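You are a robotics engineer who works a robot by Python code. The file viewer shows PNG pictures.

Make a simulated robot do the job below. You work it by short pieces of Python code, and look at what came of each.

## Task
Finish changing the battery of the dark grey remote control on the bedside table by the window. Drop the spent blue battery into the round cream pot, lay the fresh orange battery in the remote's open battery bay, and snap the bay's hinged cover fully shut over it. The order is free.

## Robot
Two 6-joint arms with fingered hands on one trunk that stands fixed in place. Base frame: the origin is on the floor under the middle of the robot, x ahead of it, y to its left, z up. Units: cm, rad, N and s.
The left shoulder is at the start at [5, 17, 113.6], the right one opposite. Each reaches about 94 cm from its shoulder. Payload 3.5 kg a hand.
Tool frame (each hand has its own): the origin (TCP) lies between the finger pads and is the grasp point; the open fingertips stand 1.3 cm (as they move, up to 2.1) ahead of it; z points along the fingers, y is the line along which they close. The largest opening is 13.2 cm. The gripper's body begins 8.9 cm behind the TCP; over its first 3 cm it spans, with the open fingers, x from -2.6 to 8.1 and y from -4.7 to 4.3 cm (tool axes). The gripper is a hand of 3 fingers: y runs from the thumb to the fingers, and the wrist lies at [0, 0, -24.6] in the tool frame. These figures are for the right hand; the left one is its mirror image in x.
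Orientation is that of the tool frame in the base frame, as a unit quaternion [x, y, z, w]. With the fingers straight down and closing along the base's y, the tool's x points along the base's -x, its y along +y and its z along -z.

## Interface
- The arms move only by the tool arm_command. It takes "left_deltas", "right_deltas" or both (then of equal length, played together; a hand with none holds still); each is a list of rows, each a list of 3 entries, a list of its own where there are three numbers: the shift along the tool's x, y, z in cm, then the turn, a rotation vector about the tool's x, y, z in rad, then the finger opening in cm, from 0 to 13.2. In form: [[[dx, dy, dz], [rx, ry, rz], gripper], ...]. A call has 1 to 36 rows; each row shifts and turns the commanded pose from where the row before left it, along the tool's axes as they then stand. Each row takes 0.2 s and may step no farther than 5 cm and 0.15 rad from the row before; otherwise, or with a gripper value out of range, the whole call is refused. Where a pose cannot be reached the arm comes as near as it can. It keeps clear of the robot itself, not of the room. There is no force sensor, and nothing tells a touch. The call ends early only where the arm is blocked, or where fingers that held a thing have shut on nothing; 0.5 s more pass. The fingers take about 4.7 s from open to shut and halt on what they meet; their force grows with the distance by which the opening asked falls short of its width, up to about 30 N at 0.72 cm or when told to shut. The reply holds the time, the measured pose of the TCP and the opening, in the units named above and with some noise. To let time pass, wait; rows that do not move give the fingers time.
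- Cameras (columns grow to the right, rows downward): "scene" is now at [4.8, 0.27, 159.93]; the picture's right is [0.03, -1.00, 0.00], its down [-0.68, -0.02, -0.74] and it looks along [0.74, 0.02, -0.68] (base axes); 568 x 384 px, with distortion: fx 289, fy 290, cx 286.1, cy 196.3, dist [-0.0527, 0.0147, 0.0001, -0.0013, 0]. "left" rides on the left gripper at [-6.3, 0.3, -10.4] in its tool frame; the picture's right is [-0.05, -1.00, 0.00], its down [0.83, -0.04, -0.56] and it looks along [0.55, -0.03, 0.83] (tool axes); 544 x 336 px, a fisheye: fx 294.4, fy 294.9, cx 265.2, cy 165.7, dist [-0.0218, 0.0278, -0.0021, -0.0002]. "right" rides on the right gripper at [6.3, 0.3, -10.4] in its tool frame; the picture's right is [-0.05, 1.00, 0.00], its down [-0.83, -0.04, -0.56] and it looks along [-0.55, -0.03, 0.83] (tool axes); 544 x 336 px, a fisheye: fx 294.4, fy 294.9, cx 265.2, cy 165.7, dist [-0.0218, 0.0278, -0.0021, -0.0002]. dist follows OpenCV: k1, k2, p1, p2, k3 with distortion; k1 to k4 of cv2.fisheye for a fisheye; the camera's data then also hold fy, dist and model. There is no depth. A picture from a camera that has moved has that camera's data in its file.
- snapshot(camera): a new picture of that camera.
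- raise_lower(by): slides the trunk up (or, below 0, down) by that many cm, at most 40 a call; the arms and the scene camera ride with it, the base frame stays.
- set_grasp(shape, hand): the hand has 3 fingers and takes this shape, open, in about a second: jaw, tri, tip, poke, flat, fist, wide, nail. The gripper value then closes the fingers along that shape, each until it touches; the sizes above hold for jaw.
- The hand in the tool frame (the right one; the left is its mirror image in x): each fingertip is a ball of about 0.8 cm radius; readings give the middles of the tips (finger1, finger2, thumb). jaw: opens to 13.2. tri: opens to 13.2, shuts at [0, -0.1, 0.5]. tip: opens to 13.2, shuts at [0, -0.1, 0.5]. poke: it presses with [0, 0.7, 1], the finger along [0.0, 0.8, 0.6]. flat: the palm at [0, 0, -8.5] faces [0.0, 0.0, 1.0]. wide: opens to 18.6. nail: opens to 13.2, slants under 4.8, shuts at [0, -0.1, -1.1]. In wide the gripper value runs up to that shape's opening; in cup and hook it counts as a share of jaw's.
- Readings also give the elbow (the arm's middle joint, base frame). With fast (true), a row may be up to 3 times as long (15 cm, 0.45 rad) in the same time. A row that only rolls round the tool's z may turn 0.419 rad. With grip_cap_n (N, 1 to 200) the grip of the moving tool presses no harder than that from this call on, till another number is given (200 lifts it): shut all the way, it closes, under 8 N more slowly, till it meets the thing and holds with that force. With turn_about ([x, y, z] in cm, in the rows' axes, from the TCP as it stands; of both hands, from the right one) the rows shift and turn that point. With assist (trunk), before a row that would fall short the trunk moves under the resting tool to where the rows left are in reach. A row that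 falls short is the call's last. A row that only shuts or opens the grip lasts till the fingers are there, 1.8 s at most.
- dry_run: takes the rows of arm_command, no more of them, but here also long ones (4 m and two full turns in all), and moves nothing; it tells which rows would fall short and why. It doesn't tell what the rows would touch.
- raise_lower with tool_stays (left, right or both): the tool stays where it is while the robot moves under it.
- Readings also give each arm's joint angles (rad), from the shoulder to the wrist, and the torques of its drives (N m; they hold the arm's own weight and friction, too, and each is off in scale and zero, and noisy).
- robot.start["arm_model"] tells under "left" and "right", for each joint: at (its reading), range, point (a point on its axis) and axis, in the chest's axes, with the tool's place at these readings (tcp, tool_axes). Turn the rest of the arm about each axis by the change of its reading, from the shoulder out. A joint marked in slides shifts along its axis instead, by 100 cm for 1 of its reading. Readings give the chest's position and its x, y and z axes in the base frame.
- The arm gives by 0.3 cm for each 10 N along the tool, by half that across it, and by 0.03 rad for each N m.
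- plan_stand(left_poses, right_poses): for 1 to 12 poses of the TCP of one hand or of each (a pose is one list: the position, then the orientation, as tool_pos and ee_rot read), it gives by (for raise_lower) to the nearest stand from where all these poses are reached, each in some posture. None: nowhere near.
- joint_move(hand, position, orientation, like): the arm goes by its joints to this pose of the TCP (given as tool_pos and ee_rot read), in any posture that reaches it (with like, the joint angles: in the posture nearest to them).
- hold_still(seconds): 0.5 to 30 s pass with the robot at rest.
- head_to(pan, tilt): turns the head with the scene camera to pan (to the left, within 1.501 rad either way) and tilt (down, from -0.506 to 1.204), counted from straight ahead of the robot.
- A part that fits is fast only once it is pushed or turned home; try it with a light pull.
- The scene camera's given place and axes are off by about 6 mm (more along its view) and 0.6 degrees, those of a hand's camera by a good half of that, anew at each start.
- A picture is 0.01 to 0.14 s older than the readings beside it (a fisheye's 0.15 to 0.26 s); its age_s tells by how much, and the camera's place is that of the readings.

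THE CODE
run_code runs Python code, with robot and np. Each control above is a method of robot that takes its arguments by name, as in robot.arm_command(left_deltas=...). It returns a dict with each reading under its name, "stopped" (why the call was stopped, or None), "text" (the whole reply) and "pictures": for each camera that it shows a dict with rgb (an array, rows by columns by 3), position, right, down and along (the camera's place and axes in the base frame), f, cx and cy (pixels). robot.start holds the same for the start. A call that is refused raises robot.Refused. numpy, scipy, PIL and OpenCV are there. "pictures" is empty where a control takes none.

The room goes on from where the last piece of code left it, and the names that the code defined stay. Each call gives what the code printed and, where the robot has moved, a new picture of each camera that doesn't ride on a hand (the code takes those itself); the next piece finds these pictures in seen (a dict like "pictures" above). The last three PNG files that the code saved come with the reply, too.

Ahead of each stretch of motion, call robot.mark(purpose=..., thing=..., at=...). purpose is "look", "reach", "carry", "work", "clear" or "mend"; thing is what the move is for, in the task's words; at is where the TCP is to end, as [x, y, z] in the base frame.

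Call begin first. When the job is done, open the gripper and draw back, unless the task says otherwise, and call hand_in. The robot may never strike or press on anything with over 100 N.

Request:
begin()

```text
The code runs in /workdir/runs/start0.
time_s: 0.0
left_tool_pos: [61.14, 27.69, 107.33]
left_ee_rot: [0.002, 1.0, -0.001, 0.0]
left_finger_gap: 13.2
left_shape: jaw
left_fingertips: [[-1.23, 7.34, 0.49], [1.24, 7.39, 0.53], [-0.03, -7.56, 0.42]]
left_joint angles: [0.188, 1.883, 0.0, 0.178, 0.0, -1.883, 1.382]
left_joint torques: [-1.08, 13.98, -0.9, 8.19, 0.12, 0.15, -0.24]
left_elbow: [51.63, 25.75, 128.92]
right_tool_pos: [64.94, -13.35, 106.14]
right_ee_rot: [0.001, 1.0, 0.001, 0.0]
right_finger_gap: 13.19
right_shape: jaw
right_fingertips: [[1.17, 7.47, 0.49], [-1.22, 7.39, 0.4], [-0.01, -7.52, 0.38]]
right_joint angles: [-0.059, 1.85, 0.0, 0.204, 0.0, -1.85, -1.511]
right_joint torques: [0.05, 15.27, 0.08, 6.2, 0.08, -0.02, 0.04]
right_elbow: [55.28, -13.84, 128.24]
trunk travel left (down, up): [-62.1, 8.9]
chest position: [0.02, 0.04, 113.62]
chest axes: [[1.0, -0.0004, -0.0003], [0.0004, 1.0, -0.0002], [0.0003, 0.0002, 1.0]]
head pan, tilt: [0.028, 0.742]
at 0 s; pictures: scene
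```

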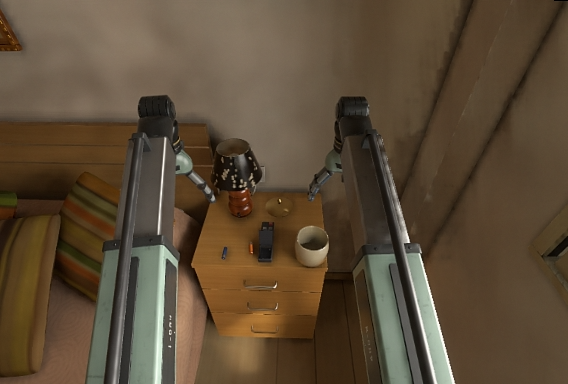

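```python
from PIL import Image
import cv2, json
print(robot.start.keys())
print(json.dumps(robot.start['arm_model'],default=lambda o:np.array(o).tolist()))
def snap(c):
    r=robot.snapshot(camera=c)
    return r['pictures'][c]
S0=snap('scene');L0=snap('left');R0=snap('right')
print({k:v for k,v in S0.items() if k!='rgb'})
print({k:v for k,v in L0.items() if k!='rgb'})
print({k:v for k,v in R0.items() if k!='rgb'})
def save(p,name,box=None,s=2):
    im=Image.fromarray(p['rgb'].astype(np.uint8))
    if box: im=im.crop(box)
    im=im.resize((int(im.width*s),int(im.height*s)),Image.BICUBIC); im.save(name)
save(S0,'s.png',(180,130,350,300),6)
save(L0,'l.png');save(R0,'r.png')
```

```text
dict_keys(['stopped', 'text', 'time_s', 'left_tool_pos', 'left_ee_rot', 'left_finger_gap', 'left_shape', 'left_fingertips', 'left_joint angles', 'left_joint torques', 'left_elbow', 'right_tool_pos', 'right_ee_rot', 'right_finger_gap', 'right_shape', 'right_fingertips', 'right_joint angles', 'right_joint torques', 'right_elbow', 'trunk travel left (down, up)', 'chest position', 'chest axes', 'head pan, tilt', 'pictures', 'arm_model'])
{"left": {"at": [0.18867, 1.88286, 0.00017, 0.17872, 0.0, -1.88286, 1.3816], "range": [[-1.8675, 1.8675], [0.66323, 2.40855], [0.0, 0.0], [0.0, 0.27925], [-2.86234, 2.86234], [-2.00713, 2.00713], [-3.00197, 3.00197]], "point": [[4.97, 16.98, -12.93], [4.97, 16.98, 0.07], [33.01, 22.33, 9.29], [51.58, 25.88, 15.4], [51.58, 25.88, 15.4], [60.92, 27.66, 18.47], [60.93, 27.67, 11.97]], "axis": [[-0.0003, -0.0002, 1.0], [0.1876, -0.9823, -0.0001], [0.0, 0.0, 0.0], [0.9347, 0.1784, 0.3073], [-0.9347, -0.1784, -0.3073], [0.1876, -0.9823, -0.0002], [-0.0003, -0.0002, 1.0]], "slides": [false, false, false, true, false, false, false], "tcp": [60.93, 27.67, -6.16], "tool_axes":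 [[-1.0, 0.0005, -0.0003], [0.0005, 1.0, 0.0002], [0.0003, 0.0002, -1.0]]}, "right": {"at": [-0.05934, 1.8504, 0.0, 0.20438, 0.0, -1.8504, -1.51093], "range": [[-1.8675, 1.8675], [0.66323, 2.40855], [0.0, 0.0], [0.0, 0.27925], [-2.86234, 2.86234], [-2.00713, 2.00713], [-3.00197, 3.00197]], "point": [[4.97, -17.02, -12.93], [4.97, -17.02, 0.07], [33.75, -15.31, 8.36], [55.28, -14.03, 14.56], [55.28, -14.03, 14.56], [64.88, -13.46, 17.32], [64.88, -13.46, 10.82]], "axis": [[0.0003, 0.0002, -1.0], [0.0593, -0.9982, -0.0002], [0.0, 0.0, 0.0], [0.9594, 0.057, 0.2763], [0.9594, 0.057, 0.2763], [0.0593, -0.9982, -0.0001], [0.0003, 0.0001, -1.0]], "slides": [false, false, false, true, false, false, false], "tcp": [64.88, -13.46, -7.31], "tool_axes": [[-1.0, 0.0005, -0.0003], [0.0005, 1.0, 0.0001], [0.0003, 0.0001, -1.0]]}}
{'position': array([  4.8 ,   0.27, 159.93]), 'right': array([ 2.810e-02, -9.996e-01,  2.000e-04]), 'down': array([-0.675 , -0.0191, -0.7376]), 'along': array([ 0.7373,  0.0206, -0.6753]), 'f': 289.0, 'cx': 286.1, 'cy': 196.3, 'fy': 290.0, 'dist': array([-0.0527,  0.0147,  0.0001, -0.0013,  0.    ]), 'model': 'radial', 'age_s': 0.039}
{'position': array([ 67.32,  28.03, 117.71]), 'right': array([ 5.110e-02, -9.987e-01, -7.000e-04]), 'down': array([-0.8307, -0.043 ,  0.555 ]), 'along': array([-0.5544, -0.0277, -0.8318]), 'f': 294.4, 'cx': 265.2, 'cy': 165.7, 'fy': 294.9, 'dist': array([-0.0218,  0.0278, -0.0021, -0.0002]), 'model': 'fisheye', 'age_s': 0.204}
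{'position': array([ 58.69, -13.11, 116.58]), 'right': array([5.100e-02, 9.987e-01, 3.000e-04]), 'down': array([ 0.8305, -0.0426,  0.5553]), 'along': array([ 0.5546, -0.0281, -0.8317]), 'f': 294.4, 'cx': 265.2, 'cy': 165.7, 'fy': 294.9, 'dist': array([-0.0218,  0.0278, -0.0021, -0.0002]), 'model': 'fisheye', 'age_s': 0.214}
at 0 s; pictures: s.png, l.png, r.png
```

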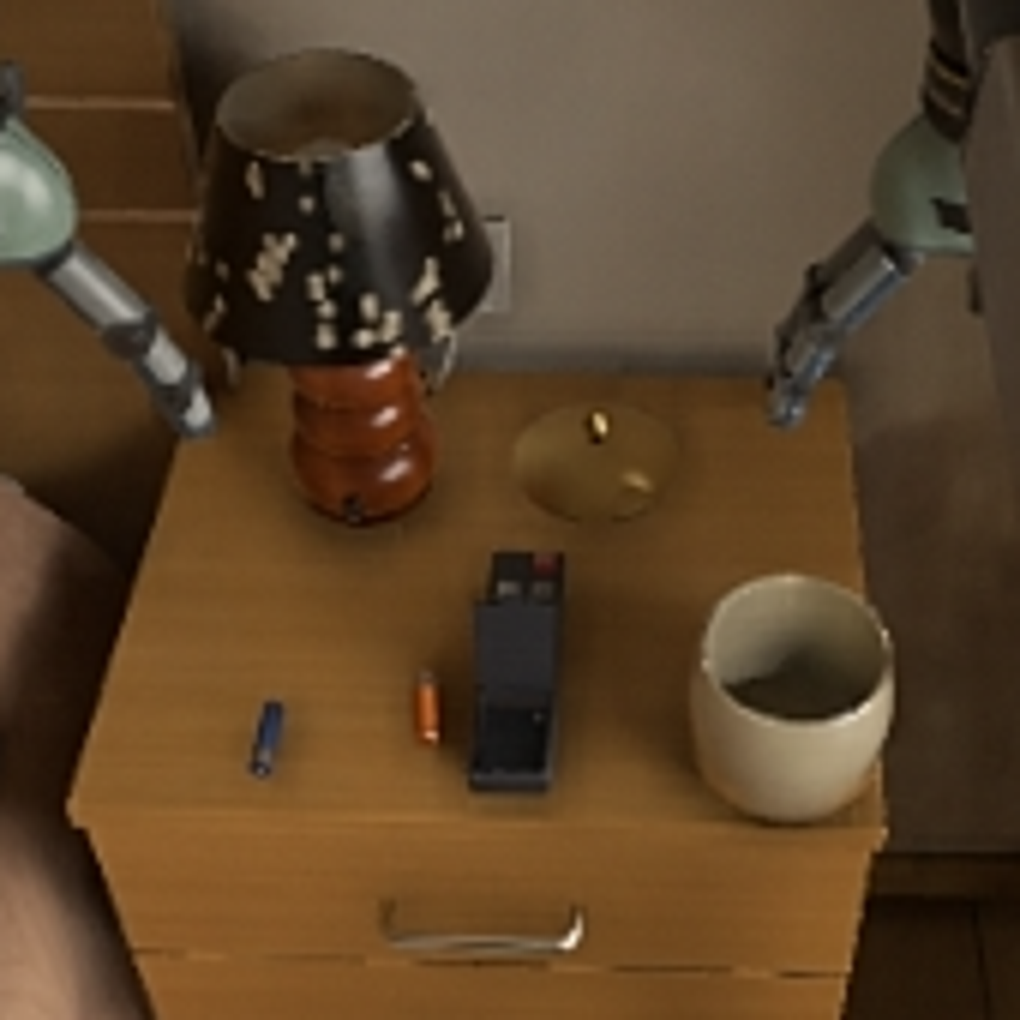

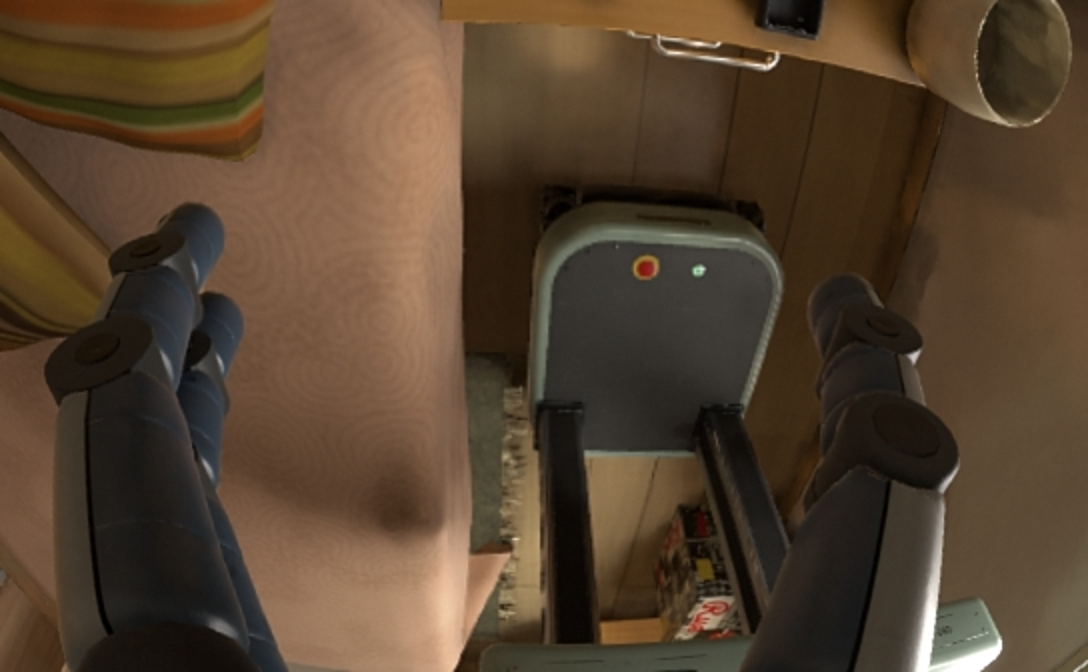

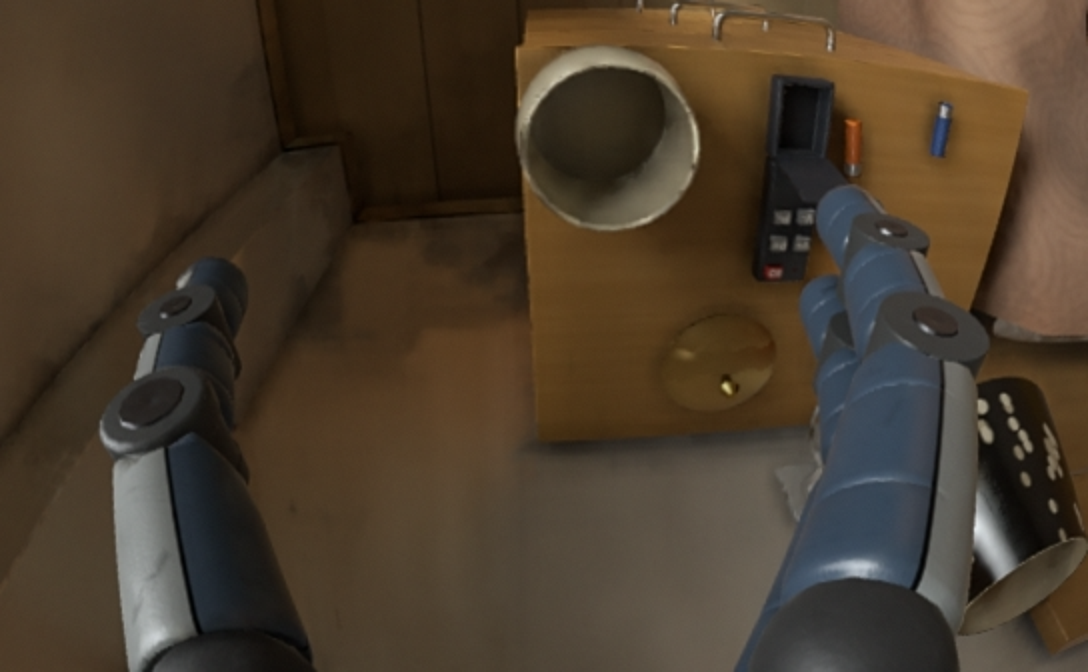

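```python
from scipy.spatial.transform import Rotation as Rot
from PIL import ImageDraw
def Kof(p): return np.array([[p['f'],0,p['cx']],[0,p['fy'],p['cy']],[0,0,1.]])
def ray(p,uv):
    pt=np.array(uv,float).reshape(1,1,2)
    if p['model']=='fisheye': n=cv2.fisheye.undistortPoints(pt,Kof(p),np.array(p['dist'],float)).ravel()
    else: n=cv2.undistortPoints(pt,Kof(p),np.array(p['dist'],float)).ravel()
    d=n[0]*p['right']+n[1]*p['down']+p['along']
    return np.array(p['position'],float),d/np.linalg.norm(d)
def proj(p,X):
    X=np.array(X,float).reshape(-1,3)-p['position']
    c=X@np.array([p['right'],p['down'],p['along']]).T
    if p['model']=='fisheye': uv,_=cv2.fisheye.projectPoints(c.reshape(-1,1,3),np.zeros(3),np.zeros(3),Kof(p),np.array(p['dist'],float))
    else: uv,_=cv2.projectPoints(c.reshape(-1,1,3),np.zeros(3),np.zeros(3),Kof(p),np.array(p['dist'],float))
    return uv.reshape(-1,2)
def tri(*obs):
    A=np.zeros((3,3));b=np.zeros(3);rs=[]
    for p,uv in obs:
        o,d=ray(p,uv);M=np.eye(3)-np.outer(d,d);A+=M;b+=M@o;rs.append((o,M))
    X=np.linalg.solve(A,b)
    return X.round(2),[round(float(np.linalg.norm(M@(X-o))),2) for o,M in rs]
def onz(p,uv,z):
    o,d=ray(p,uv);return (o+d*(z-o[2])/d[2]).round(2)
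def crop(p,name,box,s=8,gain=1.0,step=10,pts=None,gamma=1.0):
    a=p['rgb'].astype(float)/255
    a=np.clip((a**gamma)*gain,0,1)*255
    im=Image.fromarray(a.astype(np.uint8)).crop(box)
    im=im.resize((int(im.width*s),int(im.height*s)),Image.BICUBIC)
    d=ImageDraw.Draw(im)
    for u in range(box[0],box[2]):
        if u%step==0:
            x=(u-box[0]+.5)*s; d.line([x,0,x,8],fill='cyan'); d.text((x+2,8),str(u),fill='cyan')
            for v in range(box[1],box[3]):
                if v%step==0:
                    y=(v-box[1]+.5)*s; d.ellipse([x-1,y-1,x+1,y+1],fill='cyan')
    for v in range(box[1],box[3]):
        if v%step==0:
            y=(v-box[1]+.5)*s; d.line([0,y,8,y],fill='cyan'); d.text((10,y-5),str(v),fill='cyan')
    if pts is not None:
        for u,v in pts:
            x=(u-box[0]+.5)*s;y=(v-box[1]+.5)*s
            d.ellipse([x-3,y-3,x+3,y+3],outline='lime')
    im.save(name)
crop(S0,'s.png',(210,210,300,275),11,gamma=.7)
crop(R0,'r.png',(365,20,495,150),8,gamma=.7)
crop(L0,'l.png',(360,0,544,80),6,gamma=.7)
```

```text
at 0 s; pictures: s.png, r.png, l.png
```

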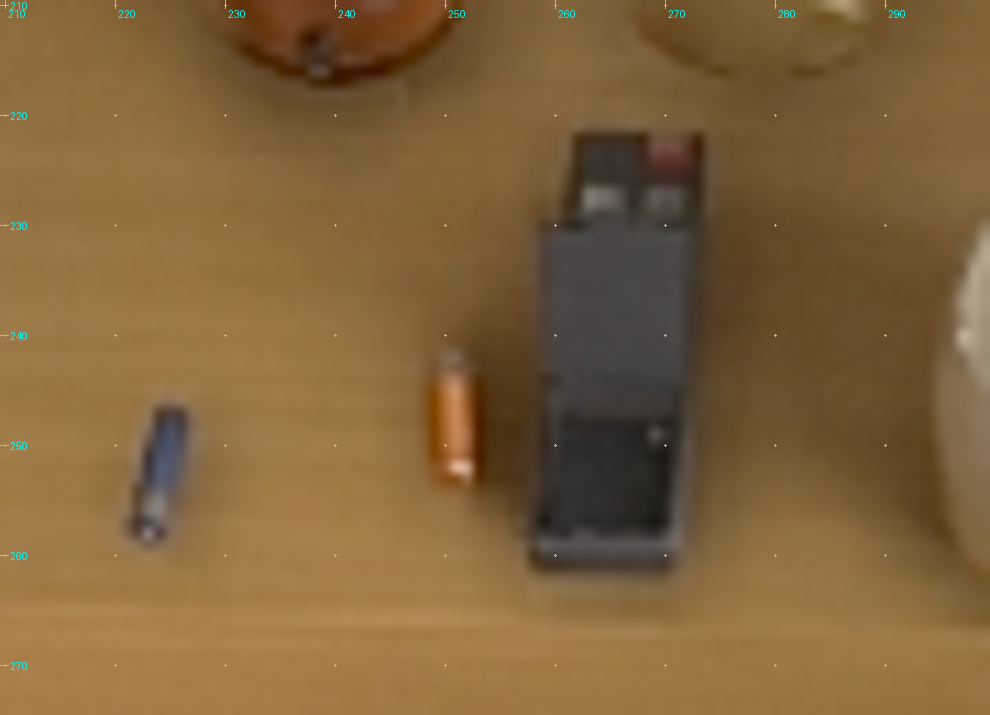

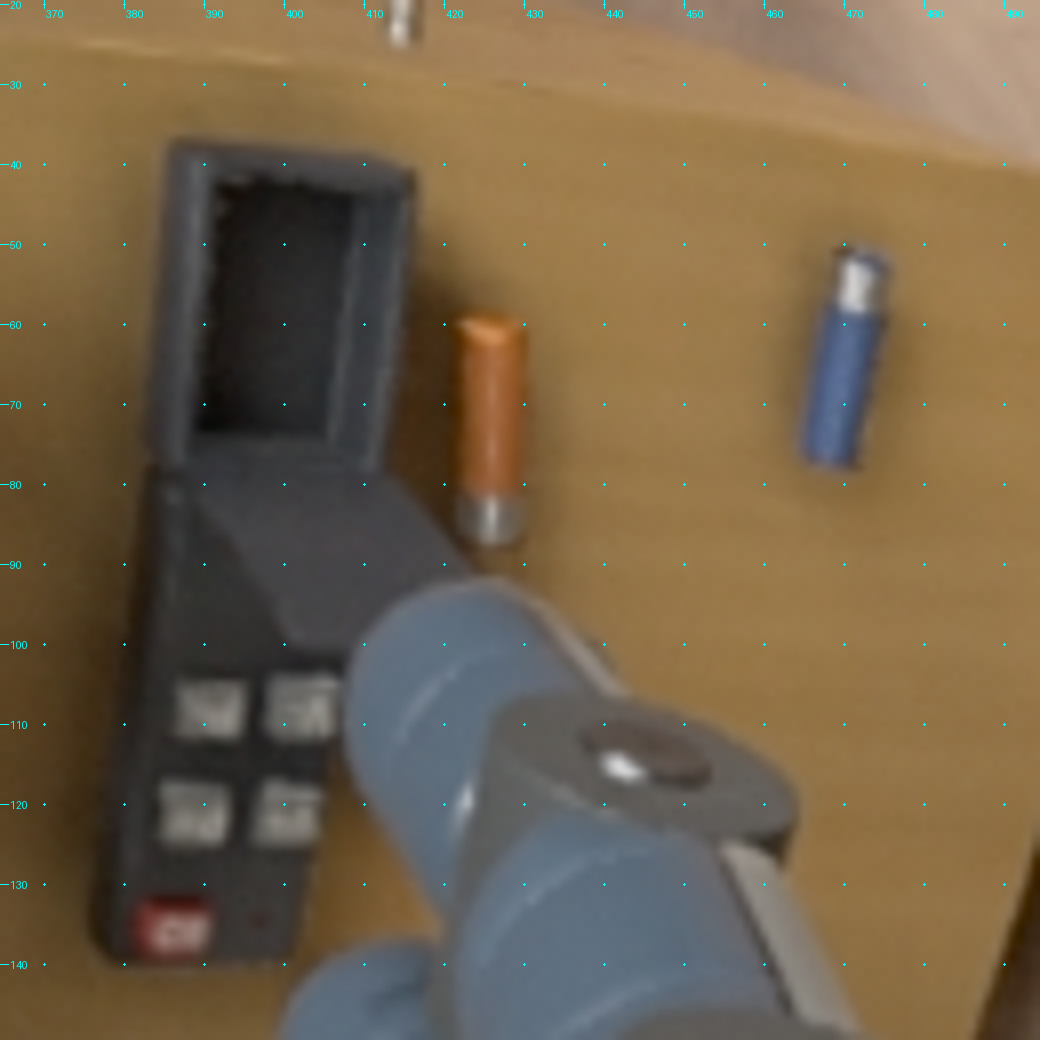

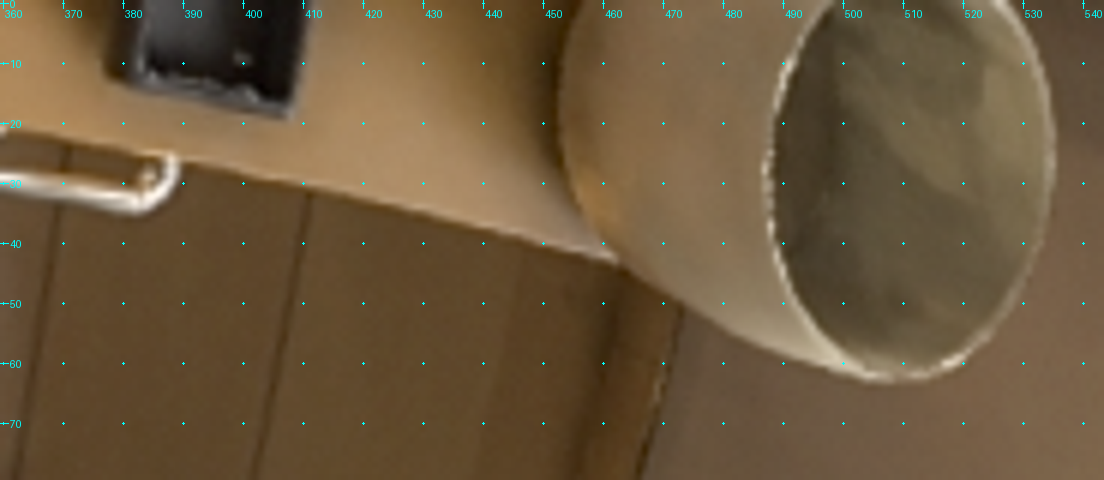

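```python
print('blue',tri((S0,(224,252.3)),(R0,(470,64.5))))
print('orange',tri((S0,(251,247.3)),(R0,(426,73.3))))
print('red',tri((S0,(270.4,223.5)),(R0,(386.5,135.5))))
print('rem near right top',tri((S0,(271,259.5)),(R0,(387,37.5)),(L0,(408,19))))
print('rem near left top',tri((S0,(257.8,259.5)),(R0,(416.5,41)),(L0,(381,13.8))))
print('cover top right',tri((S0,(272.5,229.8)),(R0,(401,99.5))))
print('table fl',tri((S0,(191.3,264)),(R0,(514,46)),(L0,(221,9.5))))
print('table fr',tri((S0,(327.5,268)),(R0,(258,23)),(L0,(462,43))))
print('table br',tri((S0,(320.5,192.5)),(R0,(269,220.5))))
print('bell',tri((S0,(279.2,200.2)),(R0,(364,191.5))))
print('pot',tri((S0,(312.2,237.3)),(R0,(304,68.5))))
crop(S0,'s.png',(180,130,340,280),7,gamma=.8)
crop(R0,'r.png',(240,0,544,240),4,gamma=.8,step=20)
```

```text
blue (array([69.39, 25.  , 70.79]), [0.81, 0.81])
orange (array([71.73, 14.96, 71.25]), [0.82, 0.82])
red (array([83.89,  8.51, 71.49]), [0.71, 0.71])
rem near right top (array([65.81,  6.16, 72.97]), [1.26, 1.01, 0.78])
rem near left top (array([65.75, 11.07, 73.16]), [1.08, 0.68, 0.84])
cover top right (array([73.84,  6.64, 79.11]), [0.86, 0.86])
table fl (array([64.14, 35.44, 71.02]), [1.02, 0.52, 0.81])
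table fr (array([ 64.83, -13.3 ,  66.49]), [2.02, 1.61, 1.91])
table br (array([107.7 , -13.99,  67.55]), [1.02, 1.02])
bell (array([96.37,  5.48, 72.52]), [0.93, 0.93])
pot (array([68.34, -7.93, 82.34]), [1.09, 1.09])
at 0 s; pictures: s.png, r.png
```

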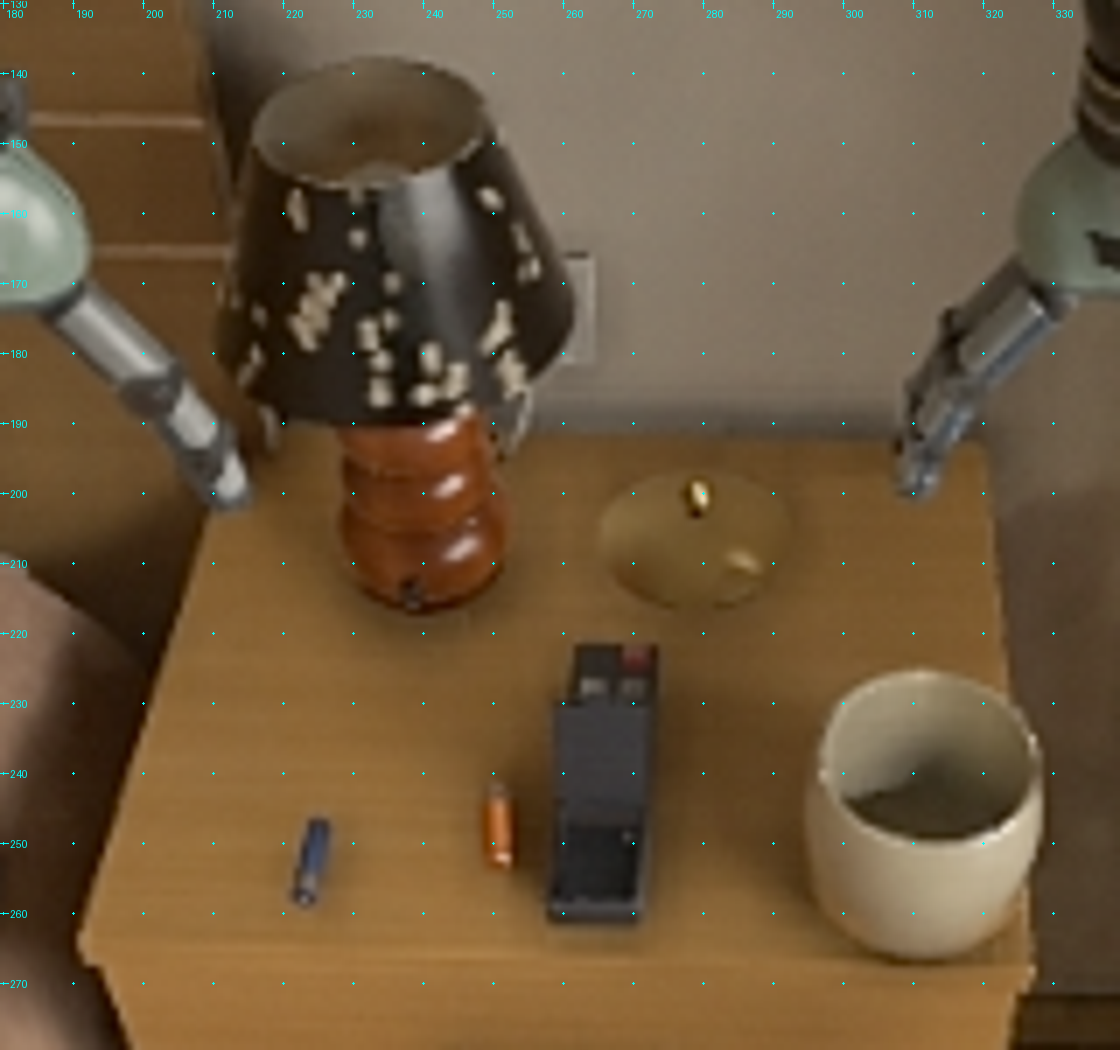

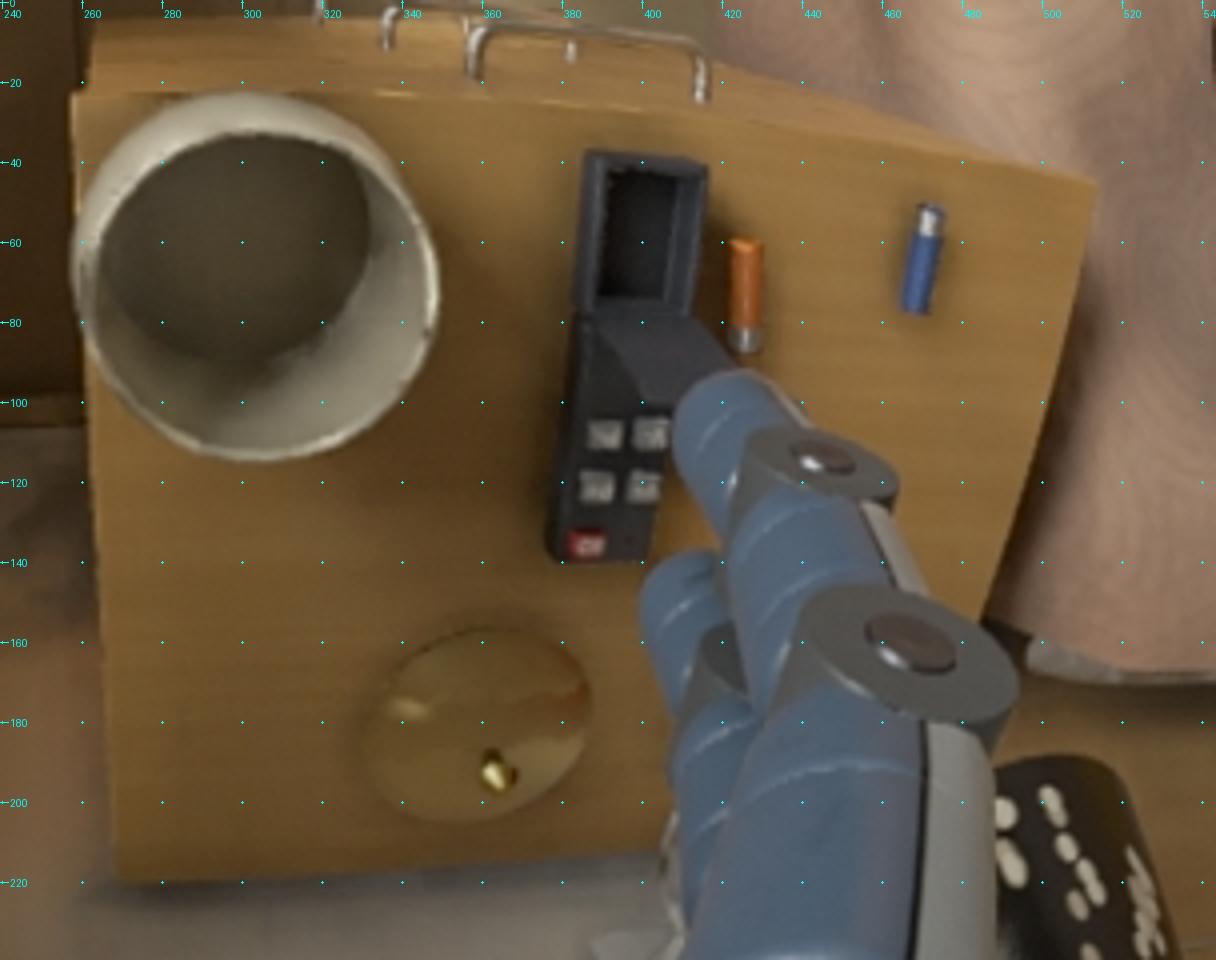

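```python
for uv in [(128,0),(140,75),(170,72),(178,112),(260,107),(148,70)]:
    print(uv,onz(R0,uv,0))
for uv in [(472,52),(462,95),(452,130),(400,250),(462,50)]:
    print('L',uv,onz(L0,uv,0))
for uv in [(343,280),(347,330),(352,380),(352,280)]:
    print('S',uv,onz(S0,uv,0))
print('lamp top',tri((S0,(232.5,147)),(R0,(512,293))))
print('LR only')
print('rem near right top',tri((R0,(387,37.5)),(L0,(408,19))))
print('rem near left top',tri((R0,(416.5,41)),(L0,(381,13.8))))
print('table fl',tri((R0,(514,46)),(L0,(221,9.5))))
print('table fr',tri((R0,(258,23)),(L0,(462,43))))
qA=[0,1,0,0];qB=[1,0,0,0]
r=robot.plan_stand(left_poses=[[69.4,25,69.8]+qB,[71.7,15,69.8]+qB,[69.2,8.6,71]+qB,[68.3,-7.9,88]+qB,[68.3,-7.9,79]+qB]);print(r['text'])
r=robot.plan_stand(right_poses=[[71.7,15,69.8]+qA,[69.2,8.6,71]+qA]);print(r['text'])
save(S0,'s.png',None,2)
```

```text
(128, 0) [ 53.88 -67.97   0.  ]
(140, 75) [ 86.94 -68.41   0.  ]
(170, 72) [ 87.45 -54.39   0.  ]
(178, 112) [106.05 -54.03   0.  ]
(260, 107) [106.37 -17.73   0.  ]
(148, 70) [ 85.25 -64.19   0.  ]
L (472, 52) [ 57.43 -69.     0.  ]
L (462, 95) [ 35.34 -70.02   0.  ]
L (452, 130) [ 15.87 -70.86   0.  ]
L (400, 250) [-75.19 -71.06   0.  ]
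L (462, 50) [ 57.04 -62.67   0.  ]
S (343, 280) [103.09 -32.68   0.  ]
S (347, 330) [ 71.9  -31.43   0.  ]
S (352, 380) [ 47.33 -31.01   0.  ]
S (352, 280) [103.21 -38.34  -0.  ]
lamp top (array([ 93.51,  22.32, 102.11]), [0.24, 0.24])
LR only
rem near right top (array([65.79,  5.39, 72.48]), [0.54, 0.54])
rem near left top (array([65.79, 10.42, 73.07]), [0.48, 0.48])
table fl (array([64.11, 34.77, 71.07]), [0.4, 0.4])
table fr (array([ 64.12, -14.65,  61.81]), [0.16, 0.16])
by: None
by: None
at 0 s; pictures: scene, s.png
```

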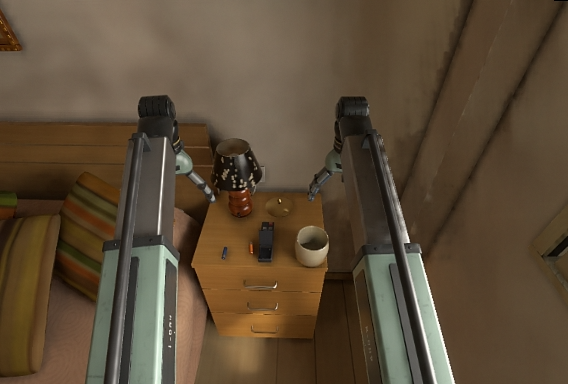

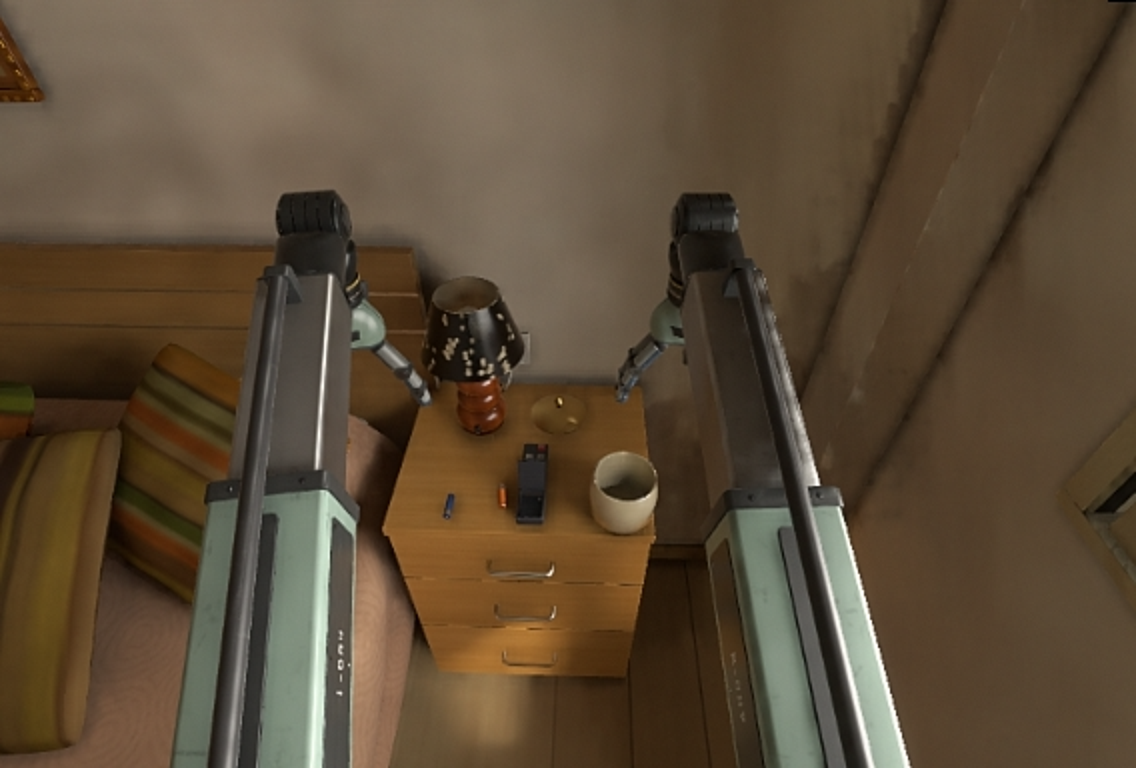

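```python
state=dict(robot.start)
cmd={h:[np.array(state[h+'_tool_pos'],float),Rot.from_quat(state[h+'_ee_rot']),13.2] for h in('left','right')}
def dry(h,p,R,g=5):
    p0,R0_,_=cmd[h]
    row=[[list(map(float,R0_.inv().apply(np.array(p)-p0))),list(map(float,(R0_.inv()*R).as_rotvec())),g]]
    return robot.dry_run(**{h+'_deltas':row})['text']
for P in [[69.4,25,69.8],[71.7,15,69.8],[69.2,8.6,71],[68.3,-7.9,88],[68.3,-7.9,79],[66,-6,85]]:
    print(P,[robot.plan_stand(left_poses=[P+q])['text'] for q in (qA,qB)])
    print('   ',dry('left',P,Rot.from_quat(qA)))
```

```text
[69.4, 25, 69.8] ['by: -20.0', 'by: -20.0']
    every row is in reach
left fingertips at the last pose, as now bent (base frame): [[70.4, 32.5, 69.3], [68.0, 32.5, 69.3], [69.3, 17.6, 69.4]]
[71.7, 15, 69.8] ['by: None', 'by: None']
    every row is in reach
left fingertips at the last pose, as now bent (base frame): [[72.7, 22.5, 69.3], [70.3, 22.5, 69.3], [71.6, 7.6, 69.4]]
[69.2, 8.6, 71] ['by: -10.0', 'by: -10.0']
    every row is in reach
left fingertips at the last pose, as now bent (base frame): [[70.3, 16.1, 70.5], [67.9, 16.1, 70.5], [69.1, 1.2, 70.6]]
[68.3, -7.9, 88] ['by: None', 'by: None']
    left hand would fall short: row 1 (row 1: the arm would meet the other arm; short by 5.8 cm and 0.0 rad; no clear posture reaches the last pose from here; it does with the tool turned by [-0.524, 0.0, 0.0] rad about the base axes; with assist the robot looks for a place from which the rows are in reach)
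left fingertips at the last pose, as now bent (base frame): [[69.4, -0.4, 87.5], [67.0, -0.4, 87.5], [68.3, -15.3, 87.6]]
[68.3, -7.9, 79] ['by: None', 'by: None']
    left hand would fall short: row 1 (row 1: the arm would meet the other arm; short by 8.2 cm and 0.0 rad; the last pose is in reach with the trunk moved by 5.0 cm; with assist the robot looks for a place from which the rows are in reach)
left fingertips at the last pose, as now bent (base frame): [[69.4, -0.4, 78.5], [67.0, -0.4, 78.5], [68.3, -15.3, 78.6]]
[66, -6, 85] ['by: None', 'by: None']
    left hand would fall short: row 1 (row 1: the arm would meet the other arm; short by 5.1 cm and 0.0 rad; the last pose is in reach with the trunk moved by -20.0 cm; with assist the robot looks for a place from which the rows are in reach)
left fingertips at the last pose, as now bent (base frame): [[67.1, 1.5, 84.5], [64.7, 1.5, 84.5], [66.0, -13.4, 84.6]]
at 0 s; pictures: scene
```

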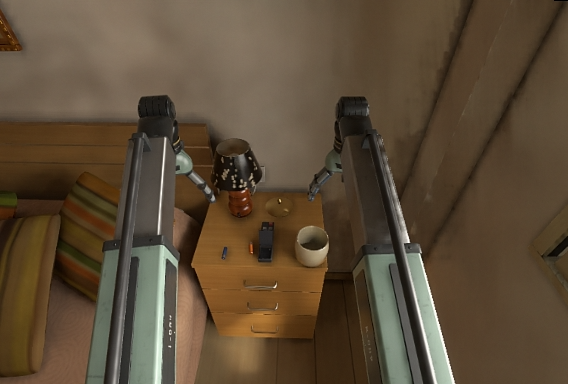

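```python
robot.mark(purpose='reach',thing='spent blue battery',at=[61.0,27.7,93.4])
r=robot.raise_lower(by=-14);print(r['text'])
def snapn(c,n=4):
    ps=[snap(c) for _ in range(n)]
    p=dict(ps[-1]);p['rgb']=np.mean([q['rgb'].astype(float) for q in ps],0)
    for k in('position','right','down','along'): p[k]=np.mean([q[k] for q in ps],0)
    return p
S1=snapn('scene');L1=snapn('left');R1=snapn('right')
crop(S1,'s.png',(165,100,345,270),6,gamma=.8)
save(L1,'l.png');save(R1,'r.png')
```

```text
time_s: 2.4
left_tool_pos: [61.13, 27.71, 93.28]
left_ee_rot: [0.002, 1.0, -0.001, 0.0]
left_finger_gap: 13.2
left_shape: jaw
left_fingertips: [[-1.23, 7.34, 0.49], [1.24, 7.39, 0.53], [-0.03, -7.56, 0.42]]
left_joint angles: [0.188, 1.88, 0.0, 0.178, 0.0, -1.88, 1.381]
left_joint torques: [-1.1, 13.44, -0.98, 7.89, 0.14, 0.23, -0.24]
left_elbow: [51.38, 25.96, 115.02]
right_tool_pos: [64.87, -13.38, 92.26]
right_ee_rot: [0.001, 1.0, 0.001, 0.0]
right_finger_gap: 13.19
right_shape: jaw
right_fingertips: [[1.17, 7.47, 0.49], [-1.22, 7.39, 0.4], [-0.01, -7.52, 0.38]]
right_joint angles: [-0.059, 1.848, 0.0, 0.204, 0.0, -1.848, -1.511]
right_joint torques: [0.17, 14.72, 0.04, 6.65, 0.1, 0.04, 0.0]
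right_elbow: [55.21, -13.99, 114.09]
trunk travel left (down, up): [-48.1, 22.9]
chest position: [0.03, 0.03, 99.72]
chest axes: [[1.0, 0.0, -0.0003], [0.0, 1.0, -0.0002], [0.0003, 0.0002, 1.0]]
head pan, tilt: [0.028, 0.742]
at 2 s; pictures: scene, s.png, l.png, r.png
```

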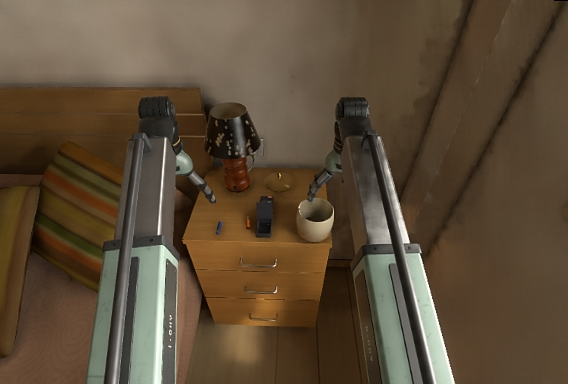

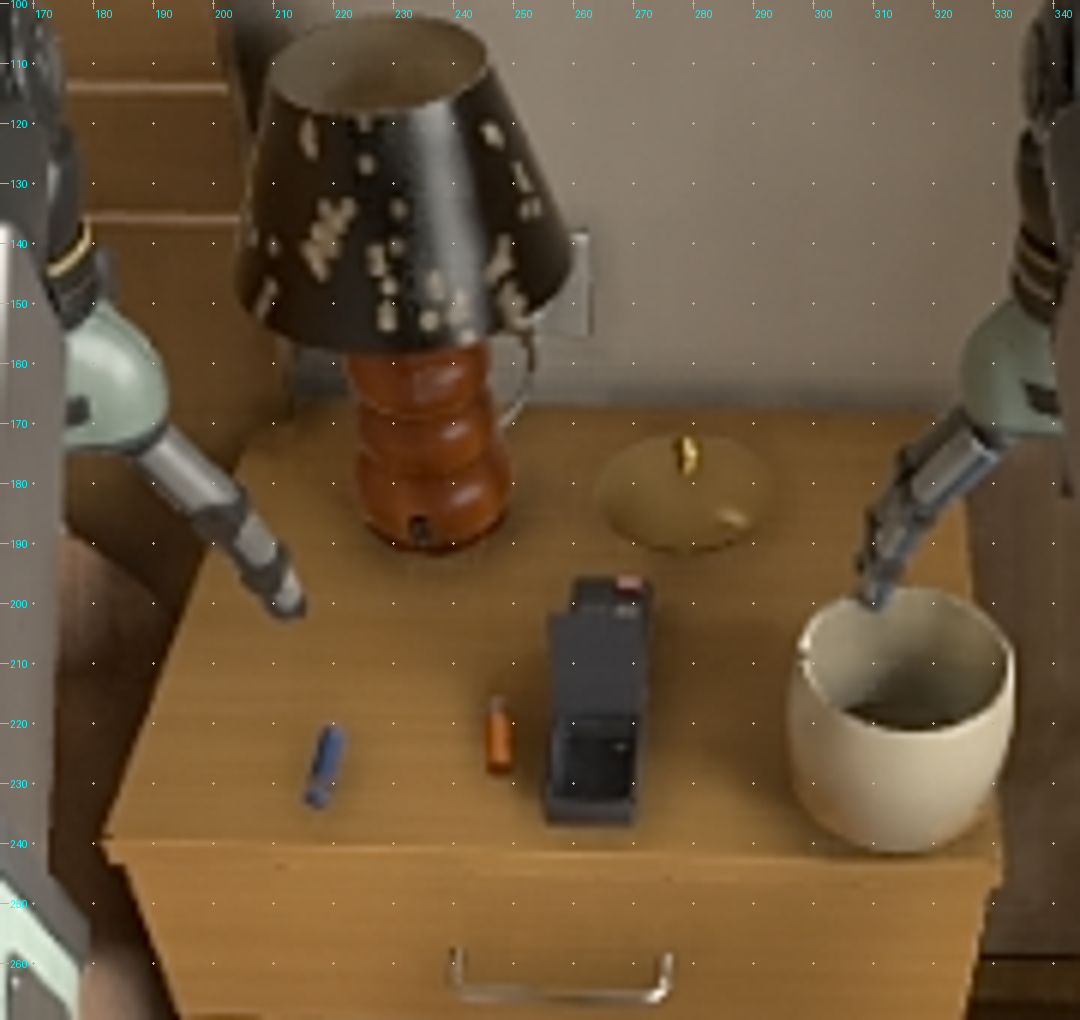

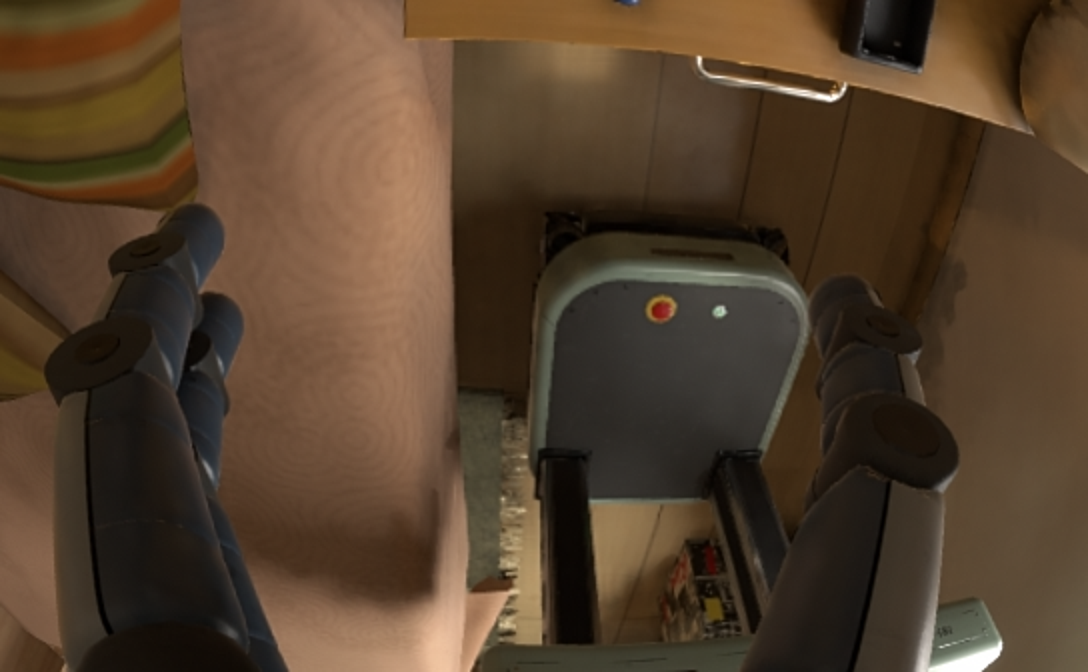

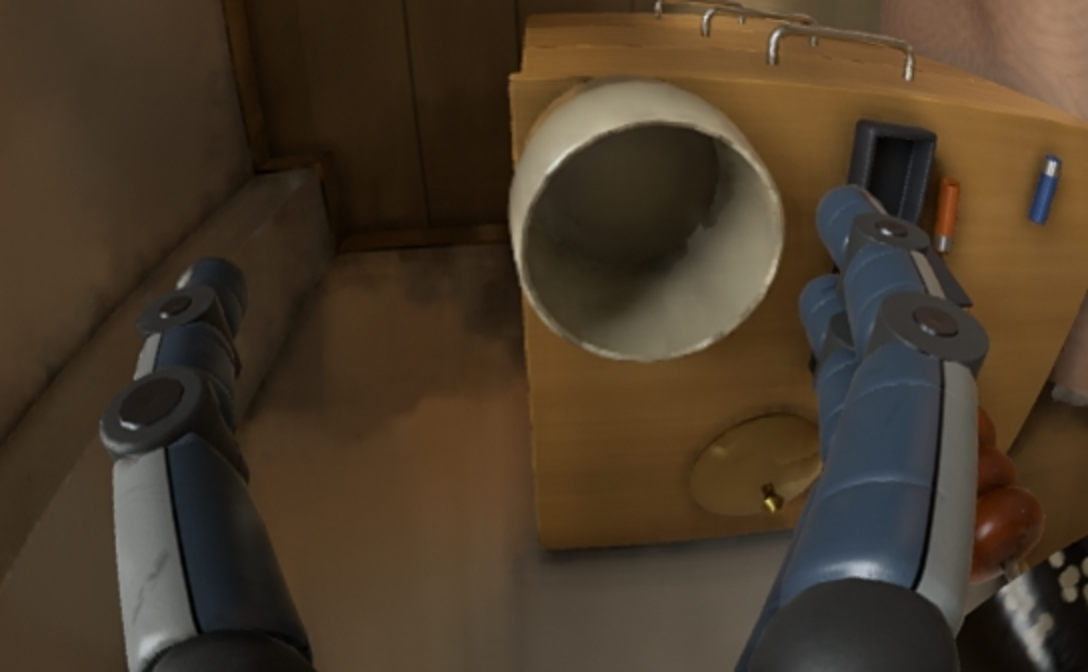

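```python
crop(S1,'s.png',(205,185,295,250),11,gamma=.7)
crop(R1,'r.png',(414,40,544,170),8,gamma=.7)
crop(L1,'l.png',(400,0,544,80),7,gamma=.7)
```

```text
at 2 s; pictures: s.png, r.png, l.png
```

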